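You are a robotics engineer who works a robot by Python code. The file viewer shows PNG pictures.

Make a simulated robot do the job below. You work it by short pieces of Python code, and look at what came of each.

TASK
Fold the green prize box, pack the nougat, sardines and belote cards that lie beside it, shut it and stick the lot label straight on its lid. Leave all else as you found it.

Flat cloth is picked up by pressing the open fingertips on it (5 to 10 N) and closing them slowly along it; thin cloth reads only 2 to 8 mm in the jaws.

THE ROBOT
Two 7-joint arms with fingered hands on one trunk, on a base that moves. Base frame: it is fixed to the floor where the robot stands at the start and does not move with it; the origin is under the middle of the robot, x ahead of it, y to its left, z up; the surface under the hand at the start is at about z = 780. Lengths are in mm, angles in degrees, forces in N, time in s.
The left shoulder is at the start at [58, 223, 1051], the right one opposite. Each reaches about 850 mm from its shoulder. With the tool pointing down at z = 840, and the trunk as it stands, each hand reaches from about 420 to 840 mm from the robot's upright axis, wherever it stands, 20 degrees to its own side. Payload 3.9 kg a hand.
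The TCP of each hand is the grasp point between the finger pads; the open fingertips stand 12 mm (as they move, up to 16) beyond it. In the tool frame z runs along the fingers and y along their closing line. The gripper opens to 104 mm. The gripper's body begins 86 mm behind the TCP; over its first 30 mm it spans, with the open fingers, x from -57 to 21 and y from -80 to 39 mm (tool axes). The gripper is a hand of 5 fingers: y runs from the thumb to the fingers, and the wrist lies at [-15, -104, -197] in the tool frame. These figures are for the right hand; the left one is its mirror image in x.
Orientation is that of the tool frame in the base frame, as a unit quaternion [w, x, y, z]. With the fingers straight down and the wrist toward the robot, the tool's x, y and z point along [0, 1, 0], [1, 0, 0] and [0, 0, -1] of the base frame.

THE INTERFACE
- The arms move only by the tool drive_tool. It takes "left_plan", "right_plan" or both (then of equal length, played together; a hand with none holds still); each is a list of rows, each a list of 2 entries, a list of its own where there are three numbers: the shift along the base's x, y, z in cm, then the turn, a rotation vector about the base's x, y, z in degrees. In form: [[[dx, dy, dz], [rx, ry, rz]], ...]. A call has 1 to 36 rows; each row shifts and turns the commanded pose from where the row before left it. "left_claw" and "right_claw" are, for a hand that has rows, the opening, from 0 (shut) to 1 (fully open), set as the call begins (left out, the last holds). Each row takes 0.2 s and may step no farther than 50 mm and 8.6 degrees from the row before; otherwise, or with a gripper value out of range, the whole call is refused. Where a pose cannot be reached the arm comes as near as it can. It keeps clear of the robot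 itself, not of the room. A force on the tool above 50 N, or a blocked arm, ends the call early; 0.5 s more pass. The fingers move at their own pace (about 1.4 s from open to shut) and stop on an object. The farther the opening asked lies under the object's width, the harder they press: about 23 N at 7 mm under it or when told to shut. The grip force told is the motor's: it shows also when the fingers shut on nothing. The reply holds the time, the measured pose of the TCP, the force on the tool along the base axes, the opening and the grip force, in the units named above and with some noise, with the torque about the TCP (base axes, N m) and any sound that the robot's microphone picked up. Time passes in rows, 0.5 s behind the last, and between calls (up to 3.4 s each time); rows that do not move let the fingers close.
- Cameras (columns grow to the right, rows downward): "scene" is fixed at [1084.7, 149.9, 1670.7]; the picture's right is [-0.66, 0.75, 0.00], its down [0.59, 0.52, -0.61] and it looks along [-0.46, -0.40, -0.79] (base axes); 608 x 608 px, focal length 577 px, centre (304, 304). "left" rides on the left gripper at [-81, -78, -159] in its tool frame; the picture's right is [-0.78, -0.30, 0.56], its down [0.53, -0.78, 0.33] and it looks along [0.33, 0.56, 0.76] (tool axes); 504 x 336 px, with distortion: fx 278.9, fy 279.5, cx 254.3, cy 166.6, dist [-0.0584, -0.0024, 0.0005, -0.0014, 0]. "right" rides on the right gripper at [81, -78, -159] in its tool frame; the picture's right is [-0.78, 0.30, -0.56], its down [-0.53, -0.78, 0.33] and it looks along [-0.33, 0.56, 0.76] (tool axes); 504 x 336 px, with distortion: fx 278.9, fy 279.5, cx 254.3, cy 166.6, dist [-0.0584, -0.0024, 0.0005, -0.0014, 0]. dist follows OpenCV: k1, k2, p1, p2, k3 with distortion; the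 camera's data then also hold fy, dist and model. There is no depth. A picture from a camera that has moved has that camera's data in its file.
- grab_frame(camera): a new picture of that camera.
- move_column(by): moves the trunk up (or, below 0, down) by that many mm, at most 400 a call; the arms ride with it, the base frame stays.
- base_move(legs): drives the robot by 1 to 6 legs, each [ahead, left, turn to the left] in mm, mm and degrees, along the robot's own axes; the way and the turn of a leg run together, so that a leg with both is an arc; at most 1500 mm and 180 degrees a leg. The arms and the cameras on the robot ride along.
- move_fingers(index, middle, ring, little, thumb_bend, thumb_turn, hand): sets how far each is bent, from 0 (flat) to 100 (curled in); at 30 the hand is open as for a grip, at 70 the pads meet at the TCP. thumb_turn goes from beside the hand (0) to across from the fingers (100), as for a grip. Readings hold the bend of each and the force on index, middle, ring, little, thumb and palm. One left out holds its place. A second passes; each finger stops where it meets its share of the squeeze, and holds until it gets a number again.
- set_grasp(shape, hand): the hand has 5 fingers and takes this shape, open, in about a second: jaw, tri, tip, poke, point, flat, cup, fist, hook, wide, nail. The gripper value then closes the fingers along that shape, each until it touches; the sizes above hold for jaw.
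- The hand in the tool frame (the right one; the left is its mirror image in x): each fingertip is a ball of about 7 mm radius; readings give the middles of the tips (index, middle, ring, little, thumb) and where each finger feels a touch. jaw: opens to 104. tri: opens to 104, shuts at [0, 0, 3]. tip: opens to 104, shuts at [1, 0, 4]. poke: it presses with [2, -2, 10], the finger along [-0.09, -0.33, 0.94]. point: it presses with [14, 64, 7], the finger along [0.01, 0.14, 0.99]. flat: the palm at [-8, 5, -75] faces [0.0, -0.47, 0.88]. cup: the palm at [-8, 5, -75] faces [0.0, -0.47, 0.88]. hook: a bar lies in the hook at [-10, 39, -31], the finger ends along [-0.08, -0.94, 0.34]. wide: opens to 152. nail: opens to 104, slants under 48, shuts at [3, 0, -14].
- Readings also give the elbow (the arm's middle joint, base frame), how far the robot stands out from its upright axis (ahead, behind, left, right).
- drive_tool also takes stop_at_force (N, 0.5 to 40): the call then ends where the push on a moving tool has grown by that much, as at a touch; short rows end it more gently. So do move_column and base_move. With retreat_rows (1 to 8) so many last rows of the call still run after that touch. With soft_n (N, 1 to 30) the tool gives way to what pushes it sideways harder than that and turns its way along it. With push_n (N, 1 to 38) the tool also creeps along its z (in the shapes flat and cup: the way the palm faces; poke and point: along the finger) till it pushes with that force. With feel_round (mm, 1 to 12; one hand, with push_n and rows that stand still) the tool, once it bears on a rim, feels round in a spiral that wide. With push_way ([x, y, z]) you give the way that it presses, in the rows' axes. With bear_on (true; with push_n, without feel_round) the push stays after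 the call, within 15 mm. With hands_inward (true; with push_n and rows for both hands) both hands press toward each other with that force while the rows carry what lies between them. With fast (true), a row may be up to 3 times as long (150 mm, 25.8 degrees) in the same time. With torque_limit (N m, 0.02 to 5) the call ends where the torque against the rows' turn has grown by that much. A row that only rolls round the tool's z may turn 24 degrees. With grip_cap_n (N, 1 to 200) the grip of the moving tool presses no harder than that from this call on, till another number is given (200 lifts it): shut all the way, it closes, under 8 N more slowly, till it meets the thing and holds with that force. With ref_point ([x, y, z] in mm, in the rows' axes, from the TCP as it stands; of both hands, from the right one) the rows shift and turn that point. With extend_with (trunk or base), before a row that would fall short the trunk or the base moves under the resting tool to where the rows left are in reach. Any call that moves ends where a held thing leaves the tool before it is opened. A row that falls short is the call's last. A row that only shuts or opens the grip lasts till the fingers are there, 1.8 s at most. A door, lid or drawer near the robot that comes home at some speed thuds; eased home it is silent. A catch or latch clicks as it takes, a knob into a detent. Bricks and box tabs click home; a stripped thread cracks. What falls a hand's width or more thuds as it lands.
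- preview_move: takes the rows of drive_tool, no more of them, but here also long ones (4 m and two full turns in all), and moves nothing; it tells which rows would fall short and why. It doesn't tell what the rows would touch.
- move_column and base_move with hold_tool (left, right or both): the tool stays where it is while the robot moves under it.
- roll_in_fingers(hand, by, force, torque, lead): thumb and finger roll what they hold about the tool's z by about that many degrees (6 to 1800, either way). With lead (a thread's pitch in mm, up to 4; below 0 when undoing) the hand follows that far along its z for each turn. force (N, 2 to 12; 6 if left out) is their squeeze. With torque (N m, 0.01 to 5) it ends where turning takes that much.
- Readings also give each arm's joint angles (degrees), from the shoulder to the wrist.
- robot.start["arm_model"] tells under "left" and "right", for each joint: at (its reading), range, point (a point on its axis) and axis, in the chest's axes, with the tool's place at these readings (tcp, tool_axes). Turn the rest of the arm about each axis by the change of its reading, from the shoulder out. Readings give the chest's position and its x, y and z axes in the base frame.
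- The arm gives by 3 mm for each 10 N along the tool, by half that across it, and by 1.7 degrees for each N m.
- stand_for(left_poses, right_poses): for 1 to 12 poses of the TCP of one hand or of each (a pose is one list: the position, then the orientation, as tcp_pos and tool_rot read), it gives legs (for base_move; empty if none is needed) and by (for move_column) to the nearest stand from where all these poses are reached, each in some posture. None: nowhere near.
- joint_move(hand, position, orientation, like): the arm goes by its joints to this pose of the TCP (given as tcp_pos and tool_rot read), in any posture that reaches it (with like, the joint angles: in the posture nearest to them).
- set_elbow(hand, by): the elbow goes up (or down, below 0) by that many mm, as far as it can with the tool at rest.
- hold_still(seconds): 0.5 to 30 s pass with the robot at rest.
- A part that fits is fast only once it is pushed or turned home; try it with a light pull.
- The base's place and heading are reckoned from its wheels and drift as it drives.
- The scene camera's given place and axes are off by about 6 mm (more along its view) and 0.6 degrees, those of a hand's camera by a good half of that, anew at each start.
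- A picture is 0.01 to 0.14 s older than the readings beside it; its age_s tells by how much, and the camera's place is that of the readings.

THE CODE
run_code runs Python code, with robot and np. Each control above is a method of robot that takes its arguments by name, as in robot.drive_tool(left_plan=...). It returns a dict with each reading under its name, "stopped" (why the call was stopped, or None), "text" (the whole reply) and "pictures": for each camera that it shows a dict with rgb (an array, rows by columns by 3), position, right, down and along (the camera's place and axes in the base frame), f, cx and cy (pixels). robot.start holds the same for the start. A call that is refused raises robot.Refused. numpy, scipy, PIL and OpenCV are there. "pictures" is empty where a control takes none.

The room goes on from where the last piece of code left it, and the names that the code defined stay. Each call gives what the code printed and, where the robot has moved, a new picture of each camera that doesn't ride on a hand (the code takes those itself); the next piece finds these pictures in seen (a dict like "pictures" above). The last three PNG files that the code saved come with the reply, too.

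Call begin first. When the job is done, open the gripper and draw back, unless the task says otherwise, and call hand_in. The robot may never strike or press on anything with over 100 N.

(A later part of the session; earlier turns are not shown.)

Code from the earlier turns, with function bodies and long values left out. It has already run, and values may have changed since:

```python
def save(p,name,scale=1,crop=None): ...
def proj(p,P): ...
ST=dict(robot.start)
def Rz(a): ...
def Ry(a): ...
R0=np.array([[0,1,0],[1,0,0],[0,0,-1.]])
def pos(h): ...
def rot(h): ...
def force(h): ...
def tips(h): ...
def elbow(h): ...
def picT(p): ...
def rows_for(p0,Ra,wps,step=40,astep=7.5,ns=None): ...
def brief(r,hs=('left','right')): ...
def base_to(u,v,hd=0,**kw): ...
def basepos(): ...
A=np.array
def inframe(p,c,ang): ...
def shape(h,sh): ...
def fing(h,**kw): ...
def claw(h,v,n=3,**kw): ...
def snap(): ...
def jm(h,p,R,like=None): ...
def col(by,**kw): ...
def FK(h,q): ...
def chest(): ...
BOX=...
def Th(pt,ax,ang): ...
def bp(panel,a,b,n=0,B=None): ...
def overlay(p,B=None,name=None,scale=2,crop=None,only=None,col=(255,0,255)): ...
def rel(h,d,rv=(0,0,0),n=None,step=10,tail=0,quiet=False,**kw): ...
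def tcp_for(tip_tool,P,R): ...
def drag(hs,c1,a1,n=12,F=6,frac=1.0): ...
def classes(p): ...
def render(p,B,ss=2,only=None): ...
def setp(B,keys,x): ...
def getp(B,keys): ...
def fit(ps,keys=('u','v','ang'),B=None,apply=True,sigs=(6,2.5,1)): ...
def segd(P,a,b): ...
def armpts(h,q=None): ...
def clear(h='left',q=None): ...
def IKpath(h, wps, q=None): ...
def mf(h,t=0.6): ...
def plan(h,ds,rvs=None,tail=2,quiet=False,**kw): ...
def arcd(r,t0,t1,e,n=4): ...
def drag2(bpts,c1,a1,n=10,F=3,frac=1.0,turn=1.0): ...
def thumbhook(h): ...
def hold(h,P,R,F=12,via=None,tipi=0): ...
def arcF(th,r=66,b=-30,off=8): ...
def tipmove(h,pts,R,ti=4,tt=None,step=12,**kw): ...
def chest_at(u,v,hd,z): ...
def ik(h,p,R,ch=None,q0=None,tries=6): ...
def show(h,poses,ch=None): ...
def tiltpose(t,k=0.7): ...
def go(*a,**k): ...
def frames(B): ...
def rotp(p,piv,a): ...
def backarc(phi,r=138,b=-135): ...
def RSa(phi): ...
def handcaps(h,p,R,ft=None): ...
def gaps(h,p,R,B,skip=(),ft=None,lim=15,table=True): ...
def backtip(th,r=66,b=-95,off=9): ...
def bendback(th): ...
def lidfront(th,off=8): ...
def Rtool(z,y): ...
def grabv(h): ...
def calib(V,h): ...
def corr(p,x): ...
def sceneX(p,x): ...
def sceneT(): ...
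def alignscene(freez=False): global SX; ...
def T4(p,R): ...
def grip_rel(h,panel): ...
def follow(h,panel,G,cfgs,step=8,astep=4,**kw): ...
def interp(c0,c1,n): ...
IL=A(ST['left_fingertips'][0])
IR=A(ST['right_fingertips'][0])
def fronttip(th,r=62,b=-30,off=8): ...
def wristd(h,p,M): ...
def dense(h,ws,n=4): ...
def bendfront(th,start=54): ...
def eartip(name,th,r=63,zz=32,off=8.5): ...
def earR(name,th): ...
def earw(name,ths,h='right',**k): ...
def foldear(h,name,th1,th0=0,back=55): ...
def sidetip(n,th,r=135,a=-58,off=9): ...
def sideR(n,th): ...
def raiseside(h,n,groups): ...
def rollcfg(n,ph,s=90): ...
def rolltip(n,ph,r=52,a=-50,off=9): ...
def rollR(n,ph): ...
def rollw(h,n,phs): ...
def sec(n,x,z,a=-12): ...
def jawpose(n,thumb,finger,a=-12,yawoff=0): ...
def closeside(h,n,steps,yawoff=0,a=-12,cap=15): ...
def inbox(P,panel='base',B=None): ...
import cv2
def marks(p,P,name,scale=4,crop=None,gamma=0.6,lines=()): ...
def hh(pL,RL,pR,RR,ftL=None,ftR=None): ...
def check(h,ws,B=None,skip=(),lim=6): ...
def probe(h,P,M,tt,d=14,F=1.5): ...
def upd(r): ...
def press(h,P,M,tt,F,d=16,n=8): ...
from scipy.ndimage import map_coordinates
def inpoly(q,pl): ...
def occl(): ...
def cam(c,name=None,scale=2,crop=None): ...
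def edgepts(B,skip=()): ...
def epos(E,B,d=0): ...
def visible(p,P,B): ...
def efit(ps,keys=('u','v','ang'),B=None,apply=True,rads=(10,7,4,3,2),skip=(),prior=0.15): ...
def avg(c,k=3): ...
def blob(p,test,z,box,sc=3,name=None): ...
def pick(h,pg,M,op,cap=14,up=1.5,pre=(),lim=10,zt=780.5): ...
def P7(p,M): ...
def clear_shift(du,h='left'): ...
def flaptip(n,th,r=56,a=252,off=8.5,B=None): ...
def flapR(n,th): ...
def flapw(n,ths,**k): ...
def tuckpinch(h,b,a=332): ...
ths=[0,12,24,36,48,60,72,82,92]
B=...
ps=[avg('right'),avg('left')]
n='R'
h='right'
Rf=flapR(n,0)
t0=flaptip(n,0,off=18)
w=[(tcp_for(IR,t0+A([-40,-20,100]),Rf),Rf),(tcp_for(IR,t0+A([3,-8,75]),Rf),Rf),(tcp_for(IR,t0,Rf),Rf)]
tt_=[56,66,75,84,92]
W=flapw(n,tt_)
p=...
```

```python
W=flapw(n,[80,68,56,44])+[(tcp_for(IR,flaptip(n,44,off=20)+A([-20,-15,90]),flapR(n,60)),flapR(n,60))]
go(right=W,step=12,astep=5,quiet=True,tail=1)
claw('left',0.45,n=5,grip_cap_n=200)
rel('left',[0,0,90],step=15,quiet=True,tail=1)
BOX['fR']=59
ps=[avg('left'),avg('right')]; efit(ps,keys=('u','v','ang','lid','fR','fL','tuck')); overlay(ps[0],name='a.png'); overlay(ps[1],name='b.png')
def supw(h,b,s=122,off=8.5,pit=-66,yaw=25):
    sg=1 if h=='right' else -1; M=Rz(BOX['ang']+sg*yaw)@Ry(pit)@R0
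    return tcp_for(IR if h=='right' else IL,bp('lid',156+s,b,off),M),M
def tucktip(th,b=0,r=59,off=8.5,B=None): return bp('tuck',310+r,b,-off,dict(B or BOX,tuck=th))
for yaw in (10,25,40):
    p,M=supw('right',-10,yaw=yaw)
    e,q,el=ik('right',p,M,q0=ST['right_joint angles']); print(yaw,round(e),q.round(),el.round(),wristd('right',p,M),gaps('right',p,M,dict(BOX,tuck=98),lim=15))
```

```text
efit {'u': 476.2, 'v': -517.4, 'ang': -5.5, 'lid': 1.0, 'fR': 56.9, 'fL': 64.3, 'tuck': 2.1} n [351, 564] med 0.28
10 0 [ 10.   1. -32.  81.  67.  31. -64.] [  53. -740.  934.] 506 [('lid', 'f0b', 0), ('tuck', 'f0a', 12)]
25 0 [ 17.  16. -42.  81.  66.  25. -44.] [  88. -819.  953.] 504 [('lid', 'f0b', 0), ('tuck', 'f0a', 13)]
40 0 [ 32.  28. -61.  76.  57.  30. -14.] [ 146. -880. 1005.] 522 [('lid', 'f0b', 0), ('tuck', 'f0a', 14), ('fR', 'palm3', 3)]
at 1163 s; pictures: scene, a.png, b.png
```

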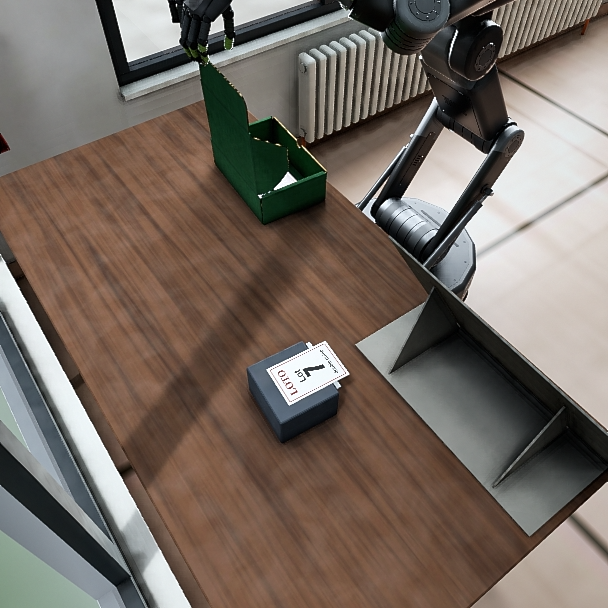

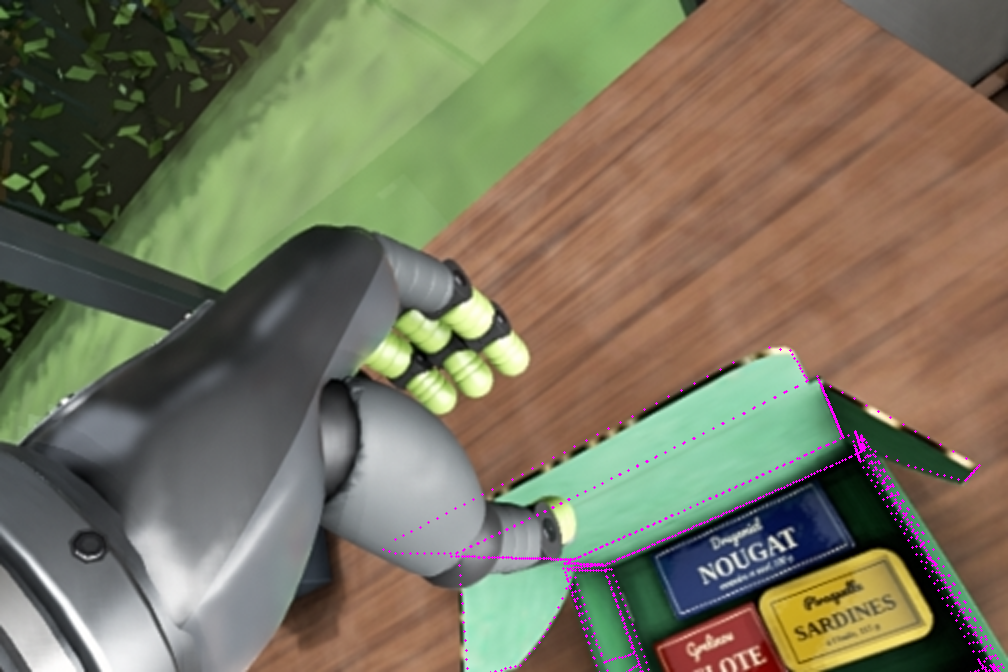

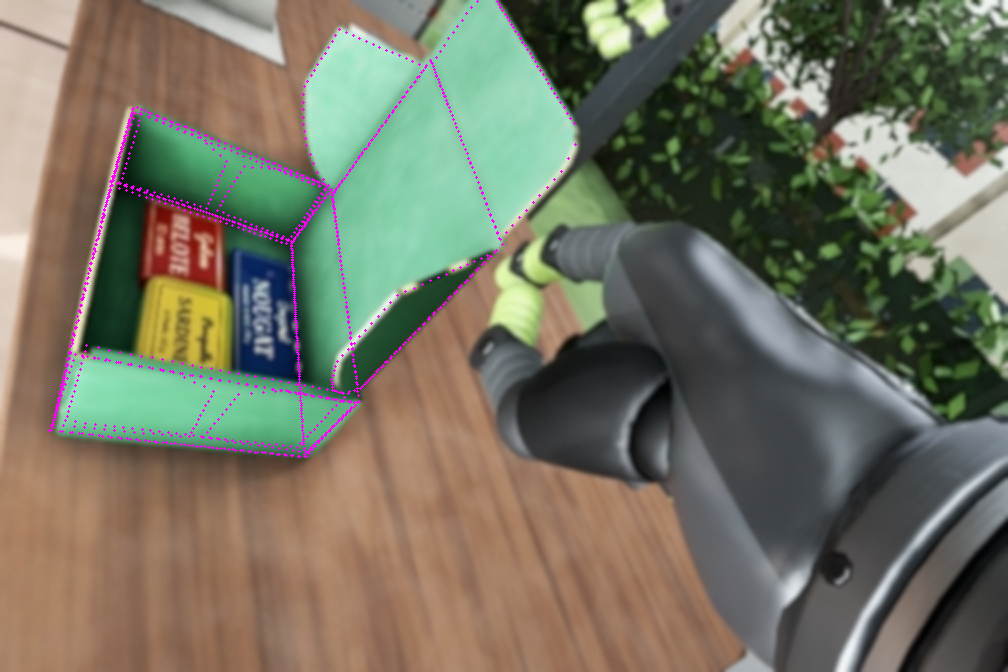

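```python
BOX['fL']=57
go(left=(pos('left')+A([-40,60,10]),rot('left')),step=25,quiet=True); shape('left','point')
p,M=supw('right',-5,s=118,pit=-55,yaw=15); p0,_=supw('right',-5,s=118,off=70,pit=-55,yaw=15); p1,_=supw('right',-5,s=118,off=16,pit=-55,yaw=15)
print(gaps('right',p,M,dict(BOX,tuck=98),lim=20))
wr=[(tcp_for(IR,A([450,-680,1030.]),Rz(35)@Ry(-35)@R0),Rz(35)@Ry(-35)@R0),(p0,M),(p1,M)]
okr=check('right',dense('right',wr),lim=6); IKpath('right',wr)
Mt=Rz(BOX['ang']-15)@Ry(3)@R0
tts=[0,12,24,36,48,60,72,84,92,98]
wl=[(tcp_for(IL,tucktip(0,off=18)+A([0,0,45]),Mt),Mt),(tcp_for(IL,tucktip(0,off=18),Mt),Mt)]
WL=[(tcp_for(IL,tucktip(t),Mt),Mt) for t in tts]
okl=check('left',dense('left',wl),lim=5); check('left',wl+WL,B=[BOX]*2+[dict(BOX,tuck=t) for t in tts],lim=-1); IKpath('left',wl+WL[::3])
print([hh(*x,p,M) for x in WL[::3]],[gaps('left',*x,dict(BOX,tuck=t),lim=12) for x,t in zip(WL,tts)])
```

```text
[('lid', 'f0b', 1), ('tuck', 'f0a', 7)]
right every row is in reach
right q [  1.  53. -14. 122.  54. -27.  -2.] err 0 elbow [    4. -1002.  1057.] board 697
right q [ -9. -16. -13. 102. -10.  -3.  -7.] err 0 elbow [ -53. -649.  944.] board 513
right q [  1. -15. -10.  93.  -9.  -4.  -6.] err 0 elbow [   1. -653.  941.] board 517
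left every row is in reach
left every row is in reach
left q [ 75.  14. -54.  82.  49. -90.  32.] err 0 elbow [ 290. -228. 1184.] board 361
left q [ 71.  16. -56.  84.  47. -86.  33.] err 0 elbow [ 281. -223. 1159.] board 355
left q [ 70.  16. -56.  86.  47. -87.  34.] err 0 elbow [ 279. -218. 1156.] board 353
left q [ 67.  19. -56.  96.  46. -90.  39.] err 0 elbow [ 270. -201. 1144.] board 347
left q [ 63.  22. -58. 103.  44. -90.  42.] err 0 elbow [ 258. -188. 1125.] board 343
left q [ 60.  23. -59. 104.  41. -88.  43.] err 0 elbow [ 249. -183. 1112.] board 343
[(85, 'f0b', 'f0b'), (69, 'f0b', 'f0a'), (40, 'f0b', 'f0a'), (17, 'f0b', 'f0a')] [[('tuck', 'f0b', 0)], [('tuck', 'f0b', 3)], [('tuck', 'f0b', 5)], [('tuck', 'f0b', 5)], [('tuck', 'f0b', 4)], [('tuck', 'f0b', 4)], [('tuck', 'f0b', 3)], [('tuck', 'f0b', 3)], [('tuck', 'f0b', 2)], [('tuck', 'f0b', 2)]]
at 1166 s; pictures: scene
```

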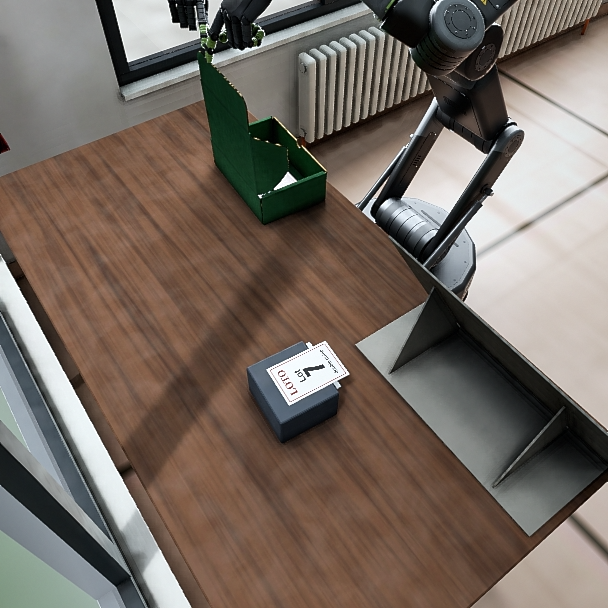

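```python
if okr and okl:
    go(right=wr,step=22,quiet=True,tail=1); print(ST['right_joint angles'],elbow('right'))
    go(left=wl,step=12,quiet=True,tail=1)
    ps=[cam('left'),cam('right')]; overlay(ps[1],name='a.png')
    go(right=(p,M),step=4,quiet=True,tail=1); print(ST.get('right_touch'))
    go(left=WL[:5],step=7,quiet=True,tail=1); print(mf('left'),force('right'),ST.get('left_touch'),ST.get('right_touch'))
    ps=[cam('left'),cam('right')]; sc=sceneT()
    B=efit(ps,keys=('u','v','ang','lid','tuck'),B=dict(BOX,tuck=45),apply=False); overlay(ps[0],B,name='b.png'); overlay(ps[1],B,name='c.png')
```

```text
[55.9, 25.8, -102.6, 92.9, 134.7, 71.4, -64.9] [ 226.5 -867.2 1080.6]
  off target left [-2.3 -2.  -2.1] 0.2
None
  off target left [0.5 1.5 3.2] 0.5
[ 3.7 -2.2  1.1] [-4.7  1.9 -2.3] [[-15.2, 57.8, 2.4], None, None, None, None] [[10.7, 68.3, 5.8], None, None, None, None]
efit {'u': 480.3, 'v': -516.4, 'ang': -1.7, 'lid': 2.0, 'tuck': 41.9} n [249, 103] med 0.21
at 1179 s; pictures: scene, a.png, b.png, c.png
```

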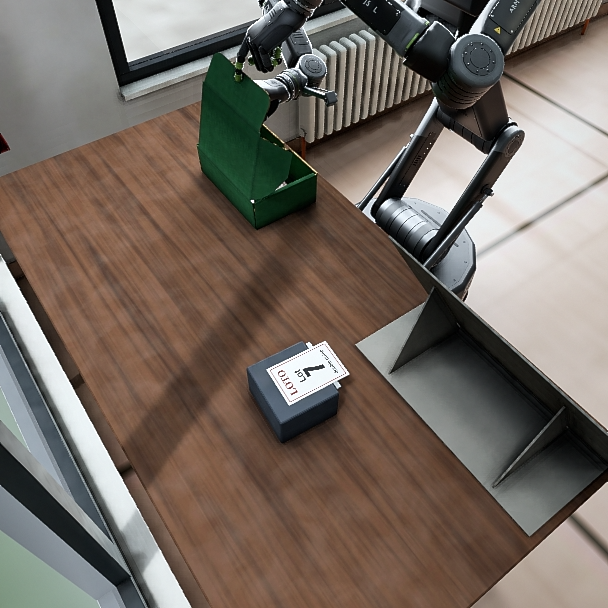

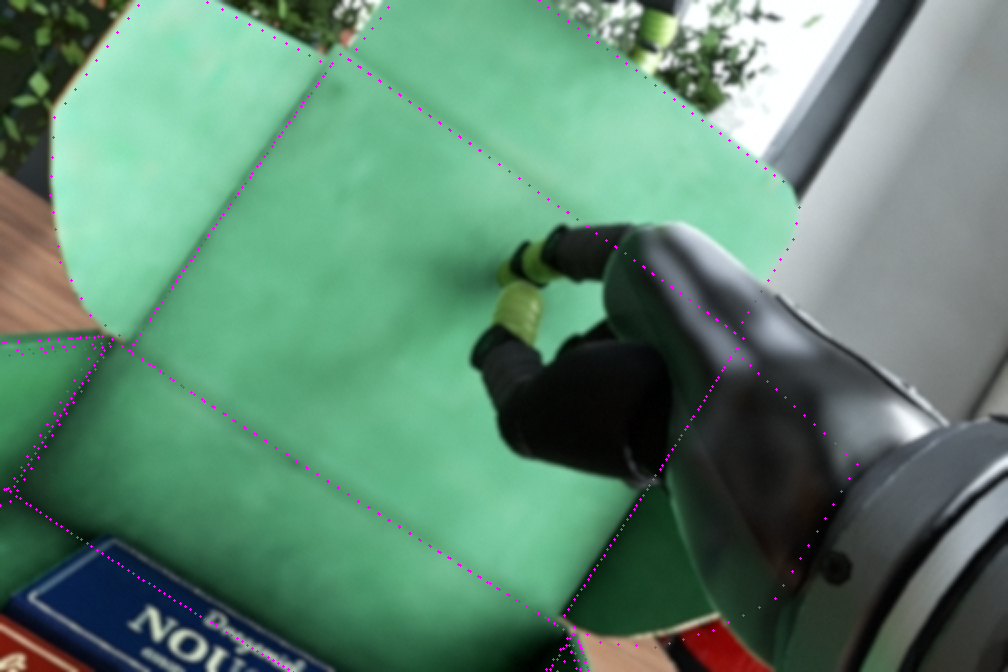

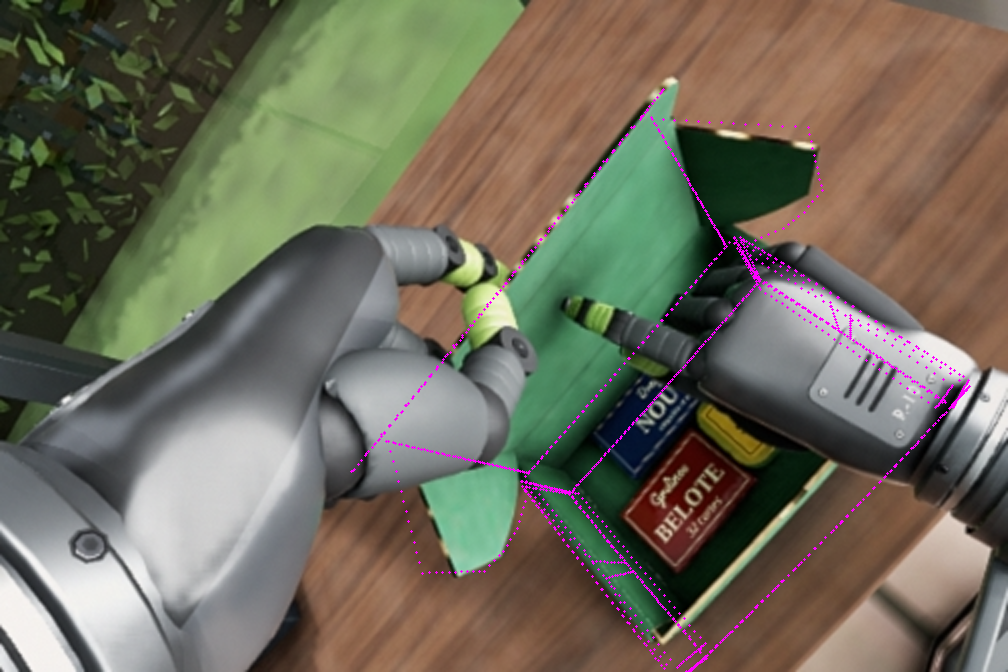

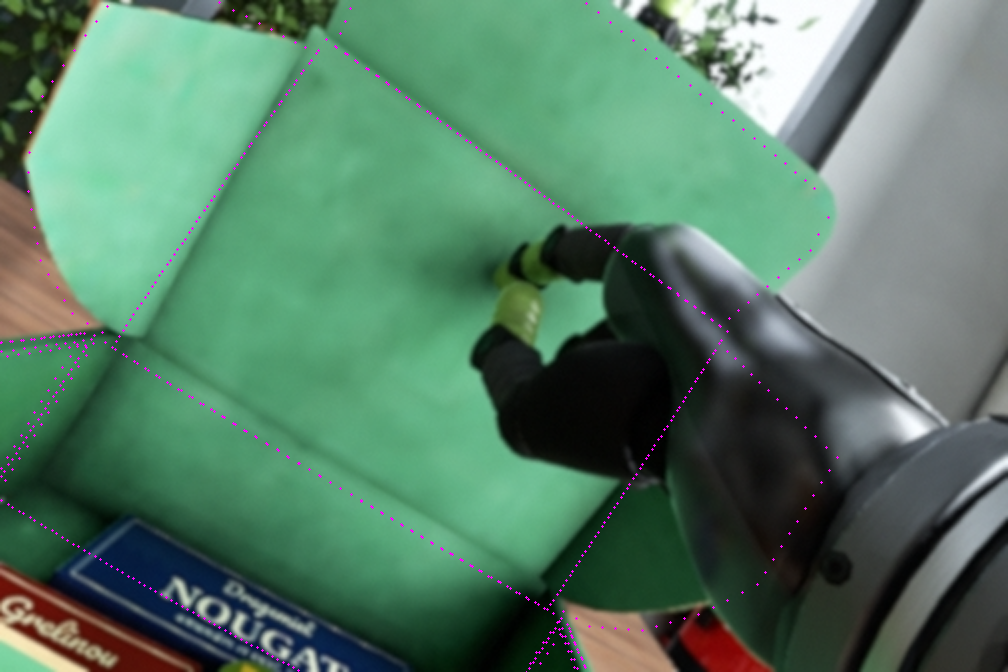

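```python
def mfit(ps,keys,B0,sig,n=12,seed=0,apply=False,**k):
    import io,contextlib
    rng=np.random.default_rng(seed); best=None; x0=getp(B0,keys)
    ims=[cv2.GaussianBlur(np.log(p['rgb'].astype(np.float32)+12),(0,0),1.0) for p in ps]
    G=[np.sqrt((cv2.Sobel(i,-1,1,0)**2+cv2.Sobel(i,-1,0,1)**2).sum(-1))/8 for i in ims]; E=edgepts(B0)
    for i in range(n):
        Bi=setp(B0,keys,x0+(rng.normal(0,1,len(keys))*A(sig) if i else 0))
        with contextlib.redirect_stdout(io.StringIO()): Bi=efit(ps,keys,B=Bi,apply=False,rads=(14,10,7,4,3,2),prior=0.05,**k)
        P=epos(E,Bi); s=0
        for p,g in zip(ps,G):
            uv=proj(p,P); m=visible(p,P,Bi)&(uv>1).all(1)&(uv[:,0]<g.shape[1]-2)&(uv[:,1]<g.shape[0]-2)
            if m.sum(): s+=np.minimum(map_coordinates(g,[uv[m,1],uv[m,0]],order=1),0.2).mean()
        if best is None or s>best[0]: best=(s,Bi)
    print('mfit',round(float(best[0]),3),dict(zip(keys,getp(best[1],keys).round(1).tolist())))
    if apply: BOX.update(best[1])
    return best[1]
B=mfit(ps,('u','v','ang','back','lid','tuck'),dict(BOX,c=[497,-516],ang=-1,back=83,lid=15,tuck=30),[6,4,2,2,5,6],n=10)
overlay(ps[0],B,name='b.png'); overlay(ps[1],B,name='c.png')
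```

```text
mfit 0.253 {'u': 511.7, 'v': -518.5, 'ang': 0.2, 'back': 98.9, 'lid': -3.8, 'tuck': 33.7}
at 1179 s; pictures: b.png, c.png
```

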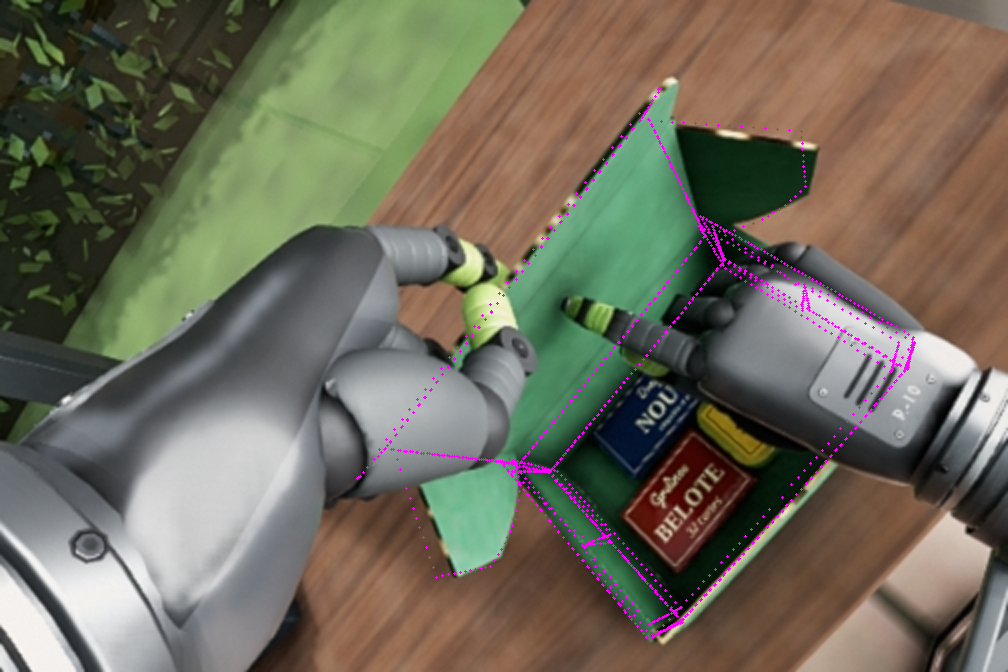

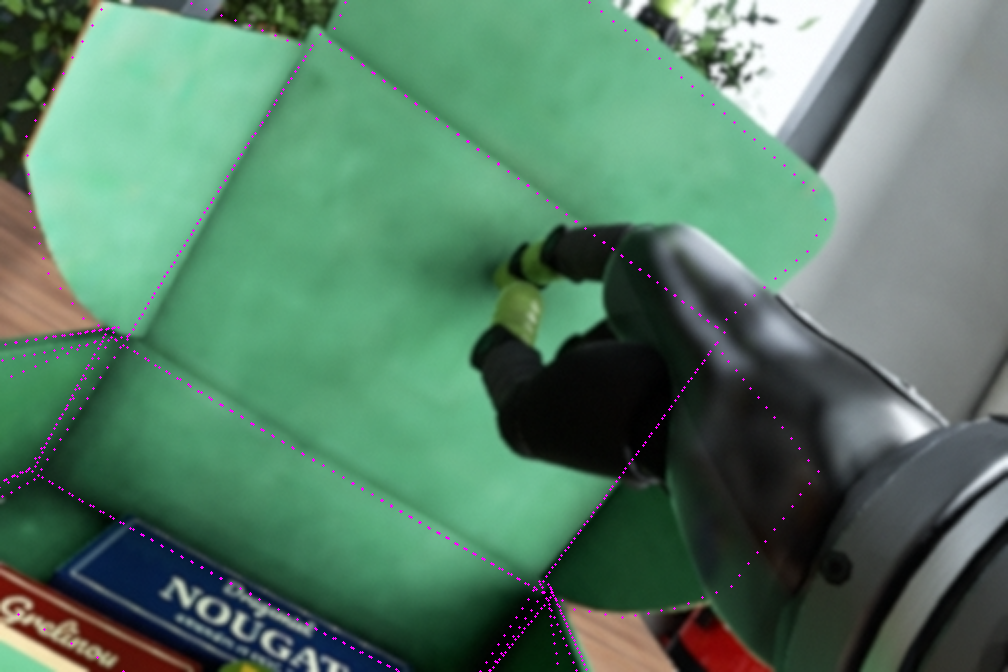

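```python
sc=sceneT(); save(sc,'a.png',5,(180,30,350,240))
B=mfit(ps,('u','v','ang','pitch','dz','lid','tuck'),dict(BOX,c=[505,-518],ang=0,back=86,lid=5,tuck=33,pitch=3,dz=4),[5,3,1.5,3,3,4,5],n=10)
overlay(ps[0],B,name='b.png'); overlay(ps[1],B,name='c.png')
```

```text
mfit 0.258 {'u': 512.0, 'v': -518.8, 'ang': -0.9, 'pitch': 3.9, 'dz': -3.1, 'lid': 15.7, 'tuck': 12.3}
at 1179 s; pictures: a.png, b.png, c.png
```

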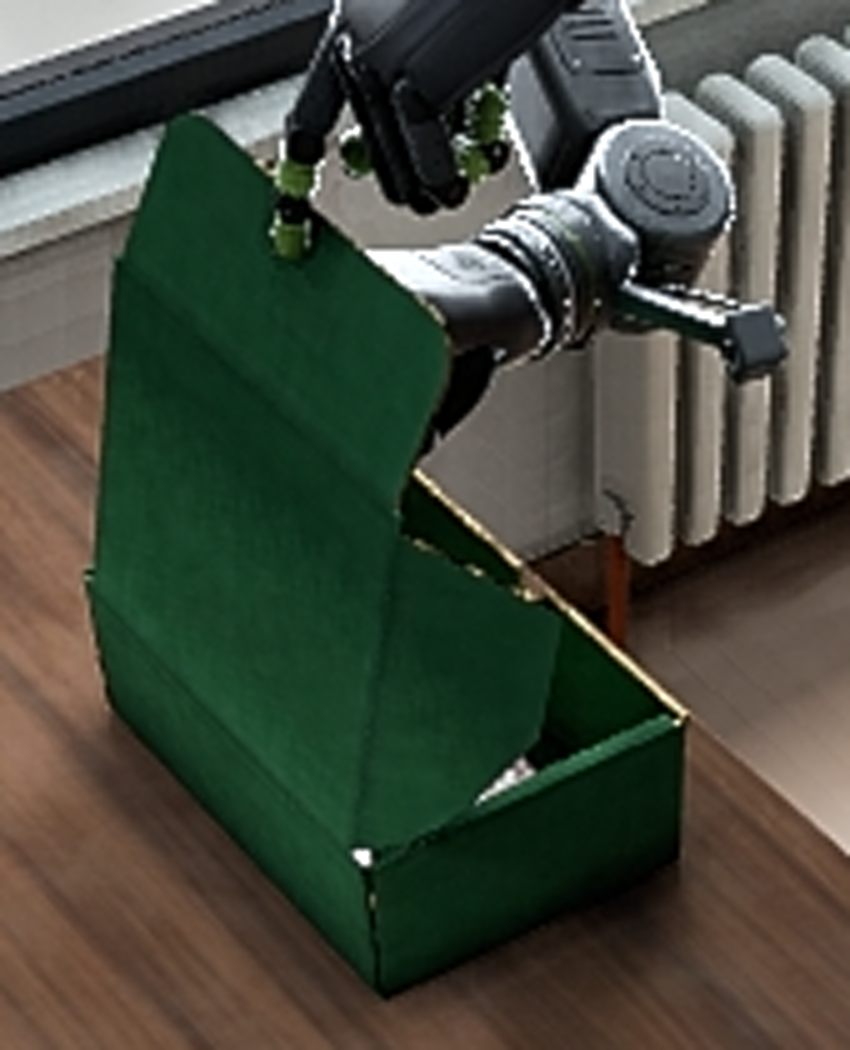

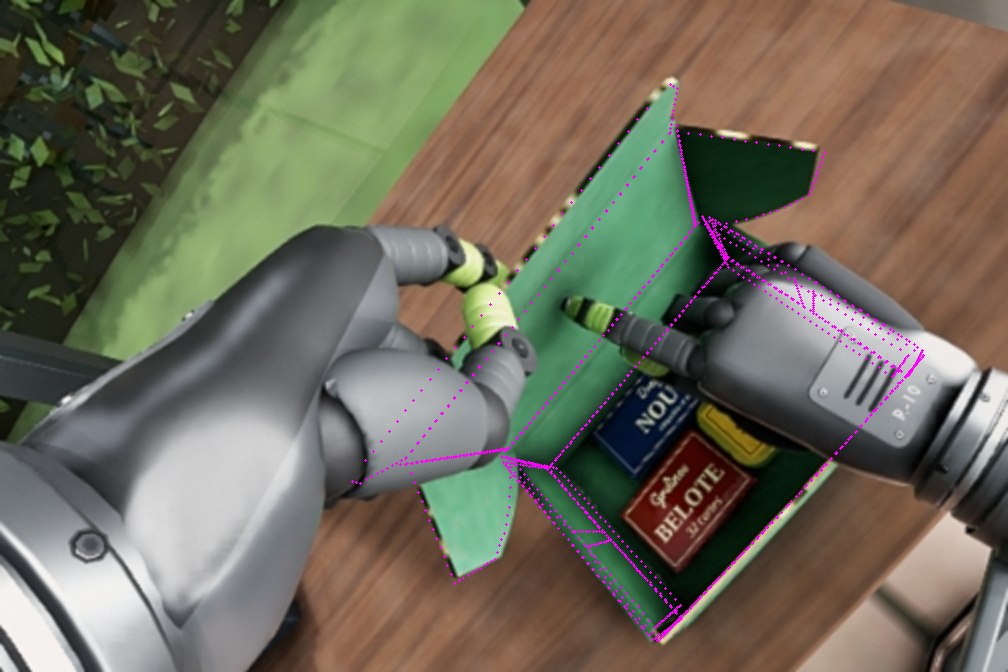

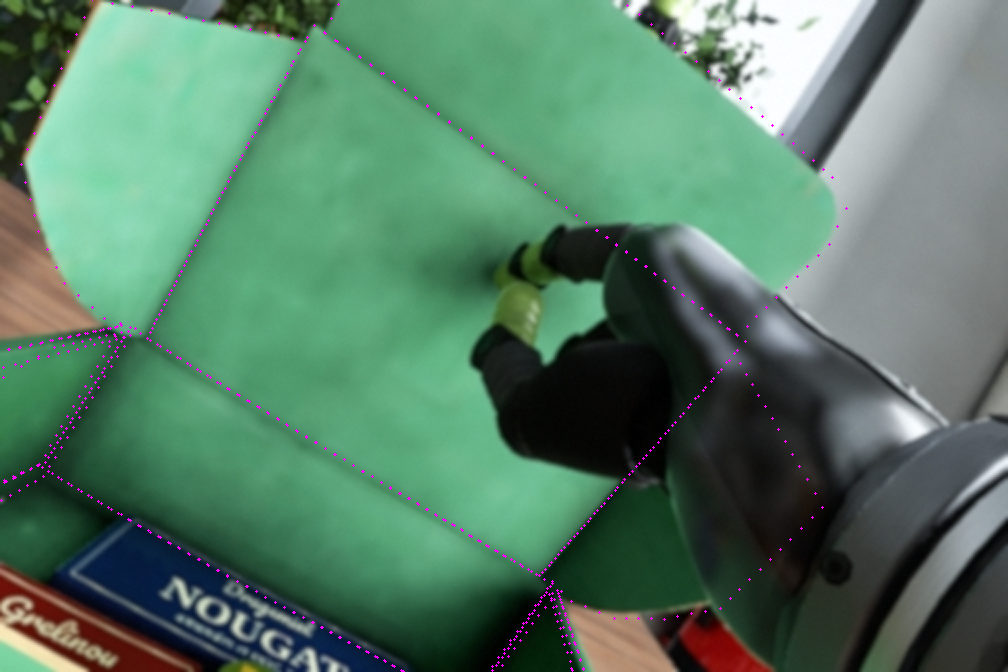

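```python
r=rel('left',[75,0,12],step=8,tail=1,quiet=True); print(force('left'),ST.get('left_touch'))
r=rel('left',[5,0,35],step=12,tail=1,quiet=True)
ps=[avg('left'),avg('right')]
B=mfit(ps,('u','v','ang','lid','tuck','back'),dict(BOX,c=[510,-518],ang=0,back=86,lid=2,tuck=3),[4,3,1.5,2,3,1],n=5,apply=True)
overlay(ps[0],name='b.png'); overlay(ps[1],name='c.png')
```

```text
[0.2 0.4 0.2] None
mfit 0.236 {'u': 499.8, 'v': -520.0, 'ang': -0.5, 'lid': 4.5, 'tuck': 6.5, 'back': 85.3}
at 1184 s; pictures: scene, b.png, c.png
```

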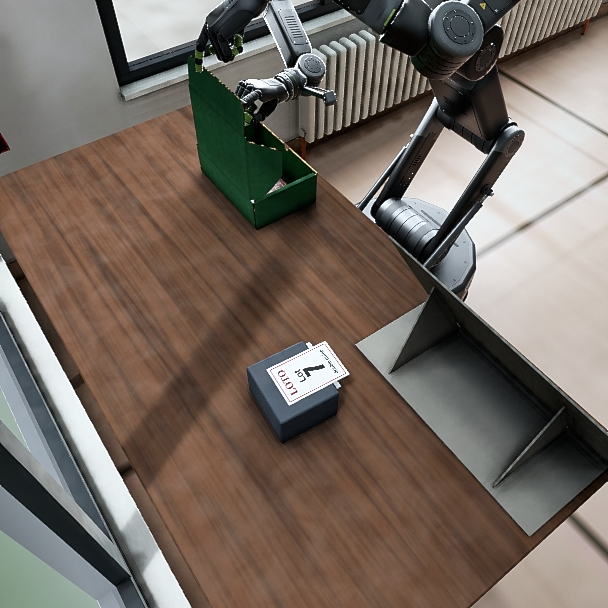

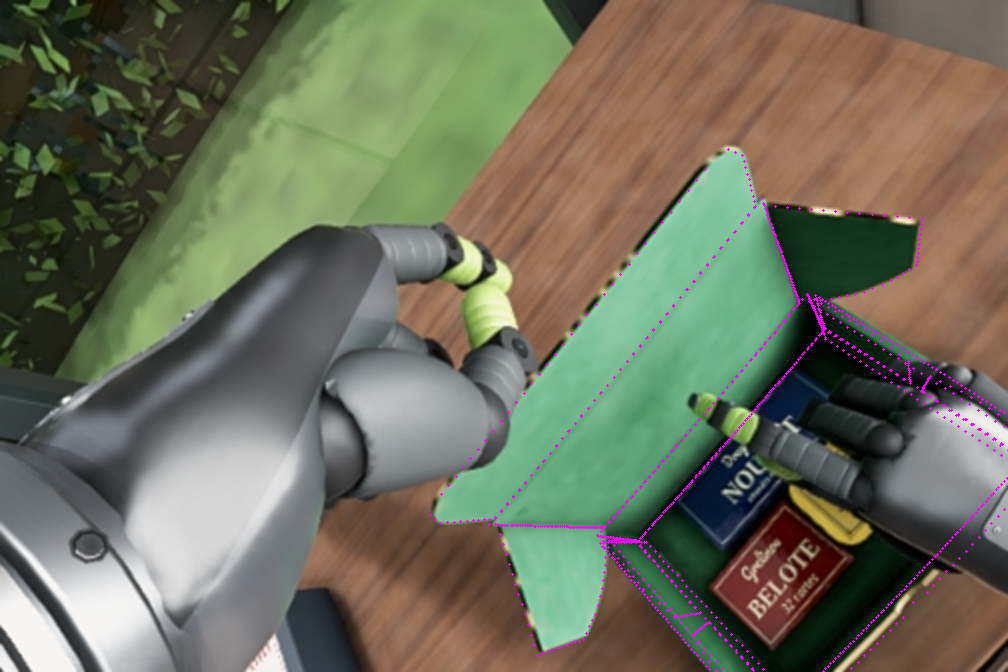

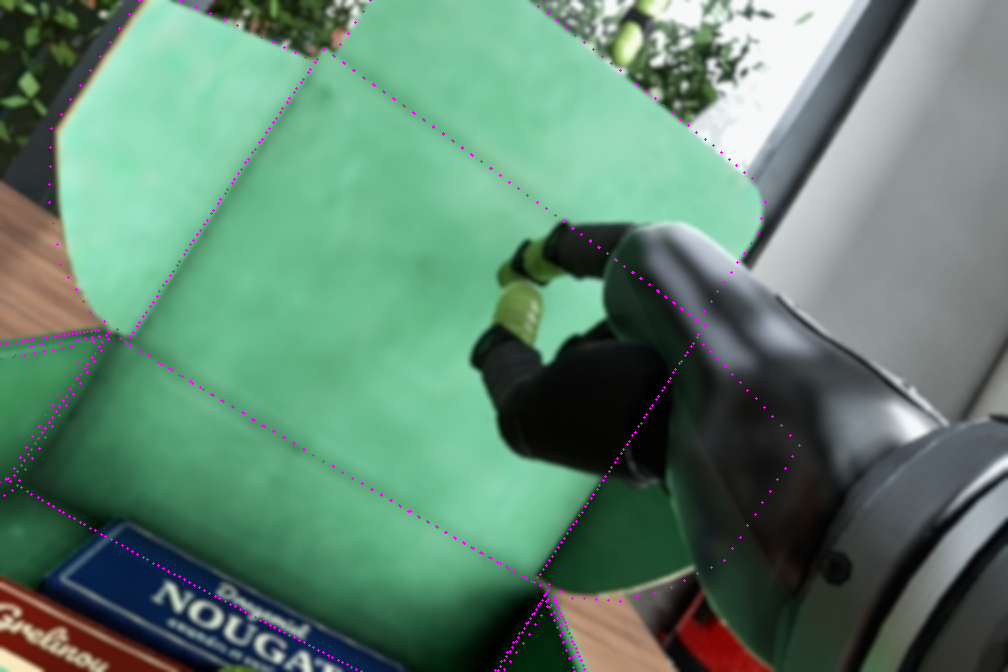

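```python
Mt=Rz(BOX['ang']-15)@Ry(3)@R0
kw=dict(pit=-58,yaw=12)
wr=[supw('right',0,s=146,off=18,**kw),supw('right',0,s=146,off=7,**kw)]
wl=[(tcp_for(IL,tucktip(6,r=62,off=19)+A([0,0,25]),Mt),Mt),(tcp_for(IL,tucktip(6,r=62,off=15),Mt),Mt)]
if check('right',wr,skip=('lid','tuck')) and check('left',wl,skip=('tuck',)):
    go(right=wr,left=wl,step=8,quiet=True,tail=1)
    t_=[8,18,28,38,48,58]; s_=[145,143,141,139,136,133]
    WL=[(tcp_for(IL,tucktip(t,r=62),Mt),Mt) for t in t_]; WR=[supw('right',0,s=s,off=7,**kw) for s in s_]
    for i in (0,3):
        go(left=WL[i:i+3],right=WR[i:i+3],step=6,quiet=True,tail=1); print(mf('left'),force('right'),ST.get('left_touch'),ST.get('right_touch'))
    ps=[cam('left'),cam('right')]; save(sceneT(),'a.png',5,(180,30,350,240))
    B=mfit(ps,('u','v','ang','lid','tuck'),dict(BOX,tuck=50),[4,3,1.5,3,6],n=6); overlay(ps[0],B,name='b.png'); overlay(ps[1],B,name='c.png')
```

```text
right every row is in reach
left every row is in reach
  off target left [ 1.4 -0.6 -3.1] 0.2
  off target right [-3.9  1.6 -1.5] 0.8
[ 4.6 -0.3  0.2] [-6.7  0.1  2.4] [[-14.7, 58.0, 2.2], None, None, None, None] [[11.2, 67.5, 5.0], None, None, None, None]
[ 3.9 -0.6  1.9] [-5.8  0.1  2.6] [[-14.0, 59.1, 3.8], None, None, None, None] [[11.3, 69.1, 4.9], None, None, None, None]
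mfit 0.275 {'u': 519.9, 'v': -519.9, 'ang': -1.9, 'lid': 12.9, 'tuck': 48.3}
at 1191 s; pictures: scene, a.png, b.png, c.png
```

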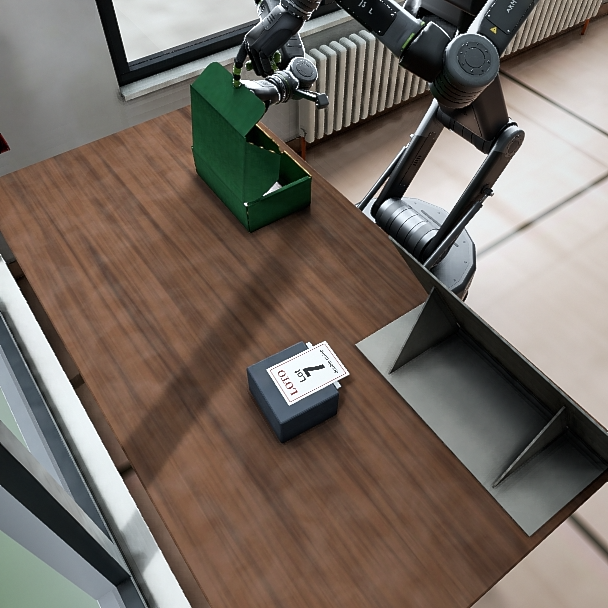

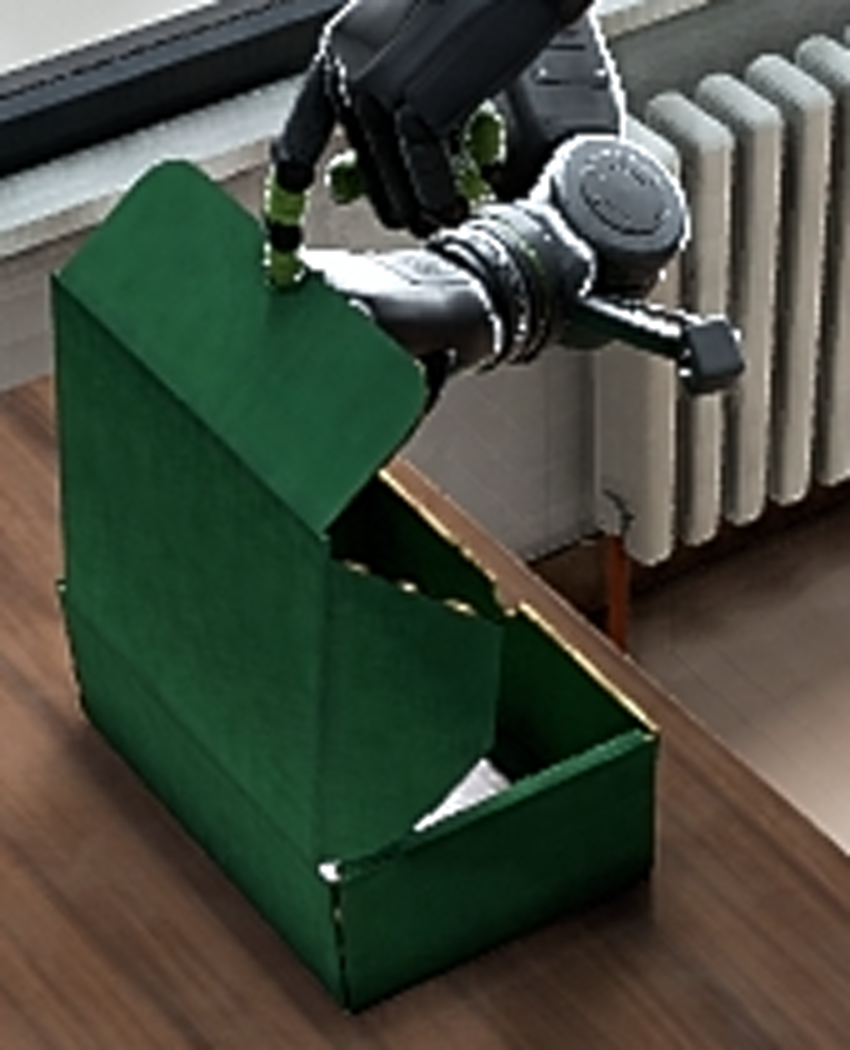

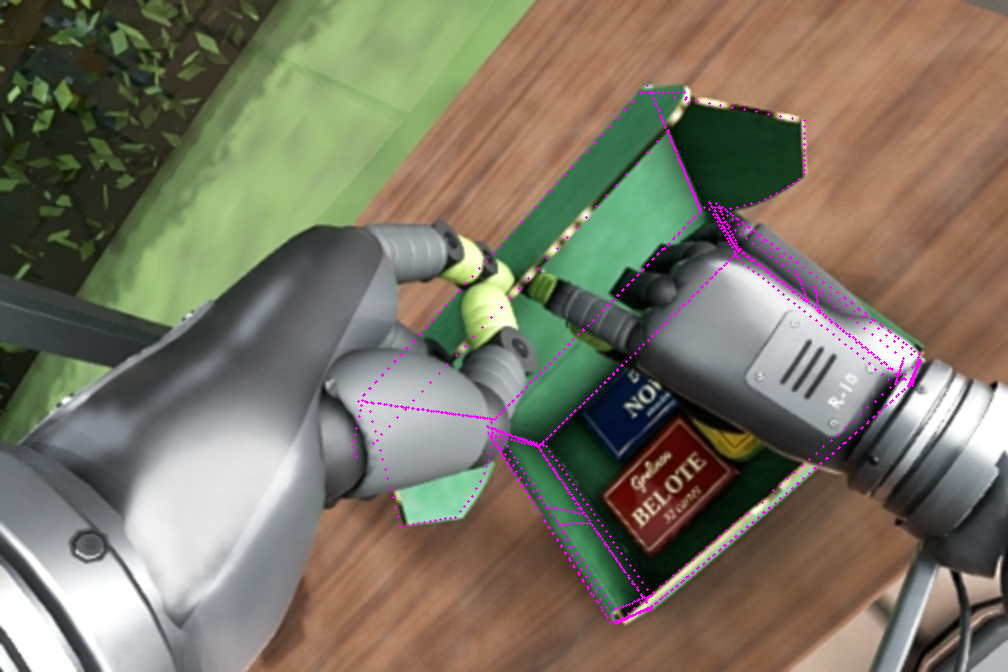

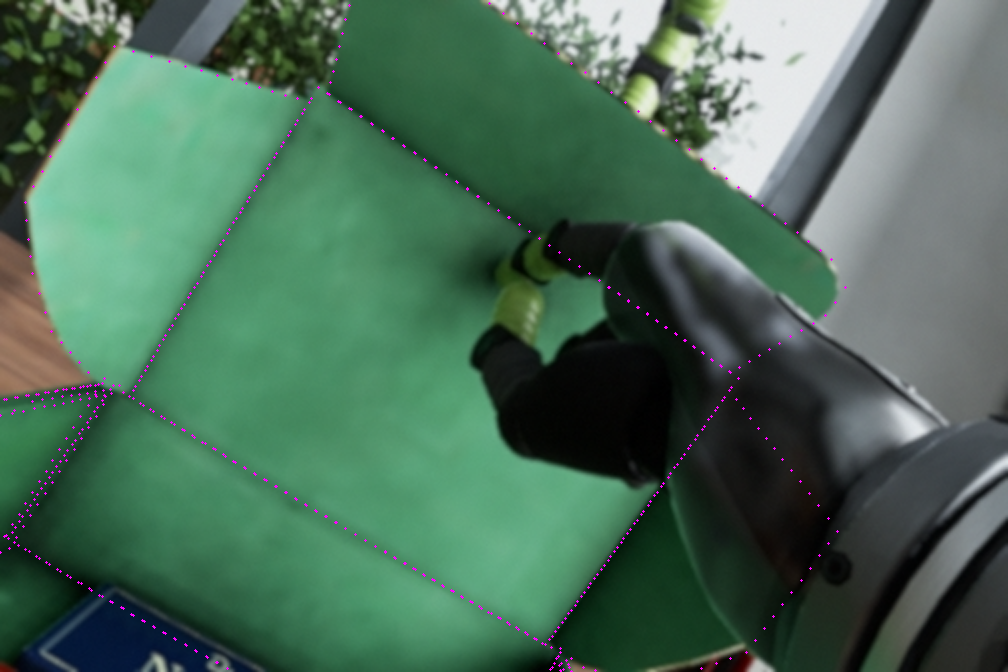

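```python
BOX.update(B)
print(inbox(tips('right')[0],'lid'),inbox(tips('left')[0],'tuck'))
t_=[56,64,72,80,88,97]; s_=[133,129,123,116,109,102]
WL=[(tcp_for(IL,tucktip(t,r=60,off=7.5),Mt),Mt) for t in t_]; WR=[supw('right',0,s=s,off=6.5,**kw) for s in s_]
print([gaps('right',*x,dict(BOX,tuck=t),skip=('lid',),lim=20) for x,t in zip(WR,t_)])
if check('right',WR,skip=('lid','tuck')) and check('left',WL,skip=('tuck',)):
    for i in (0,3):
        go(left=WL[i:i+3],right=WR[i:i+3],step=5,quiet=True,tail=1); print(mf('left'),force('right'),ST.get('left_touch'),ST.get('right_touch'))
    ps=[cam('left'),cam('right')]; save(sceneT(),'a.png',5,(170,30,340,240))
    B=mfit(ps,('u','v','ang','lid','tuck'),dict(BOX,tuck=95),[4,3,1.5,3,5],n=6); overlay(ps[0],B,name='b.png'); overlay(ps[1],B,name='c.png')
```

```text
[291.6   0.8   7.5] [373.8   1.1  -9.8]
[[('tuck', 'f0b', 15)], [('tuck', 'f0b', 18)], [('tuck', 'f0a', 19)], [], [('tuck', 'palm1', 18)], [('tuck', 'palm1', 14)]]
right every row is in reach
left every row is in reach
[1.6 0.8 2.9] [-4.3 -0.9  0.1] [[-13.6, 61.8, 4.7], None, None, None, None] [[9.5, 68.1, 5.1], None, None, None, None]
[ 0.5 -0.5  3.2] [-1.  -0.   0.4] [[-10.3, 68.8, 6.1], None, None, None, None] [[9.9, 69.2, 5.8], None, None, None, None]
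mfit 0.232 {'u': 525.2, 'v': -517.4, 'ang': -2.8, 'lid': 11.9, 'tuck': 99.1}
at 1197 s; pictures: scene, a.png, b.png, c.png
```

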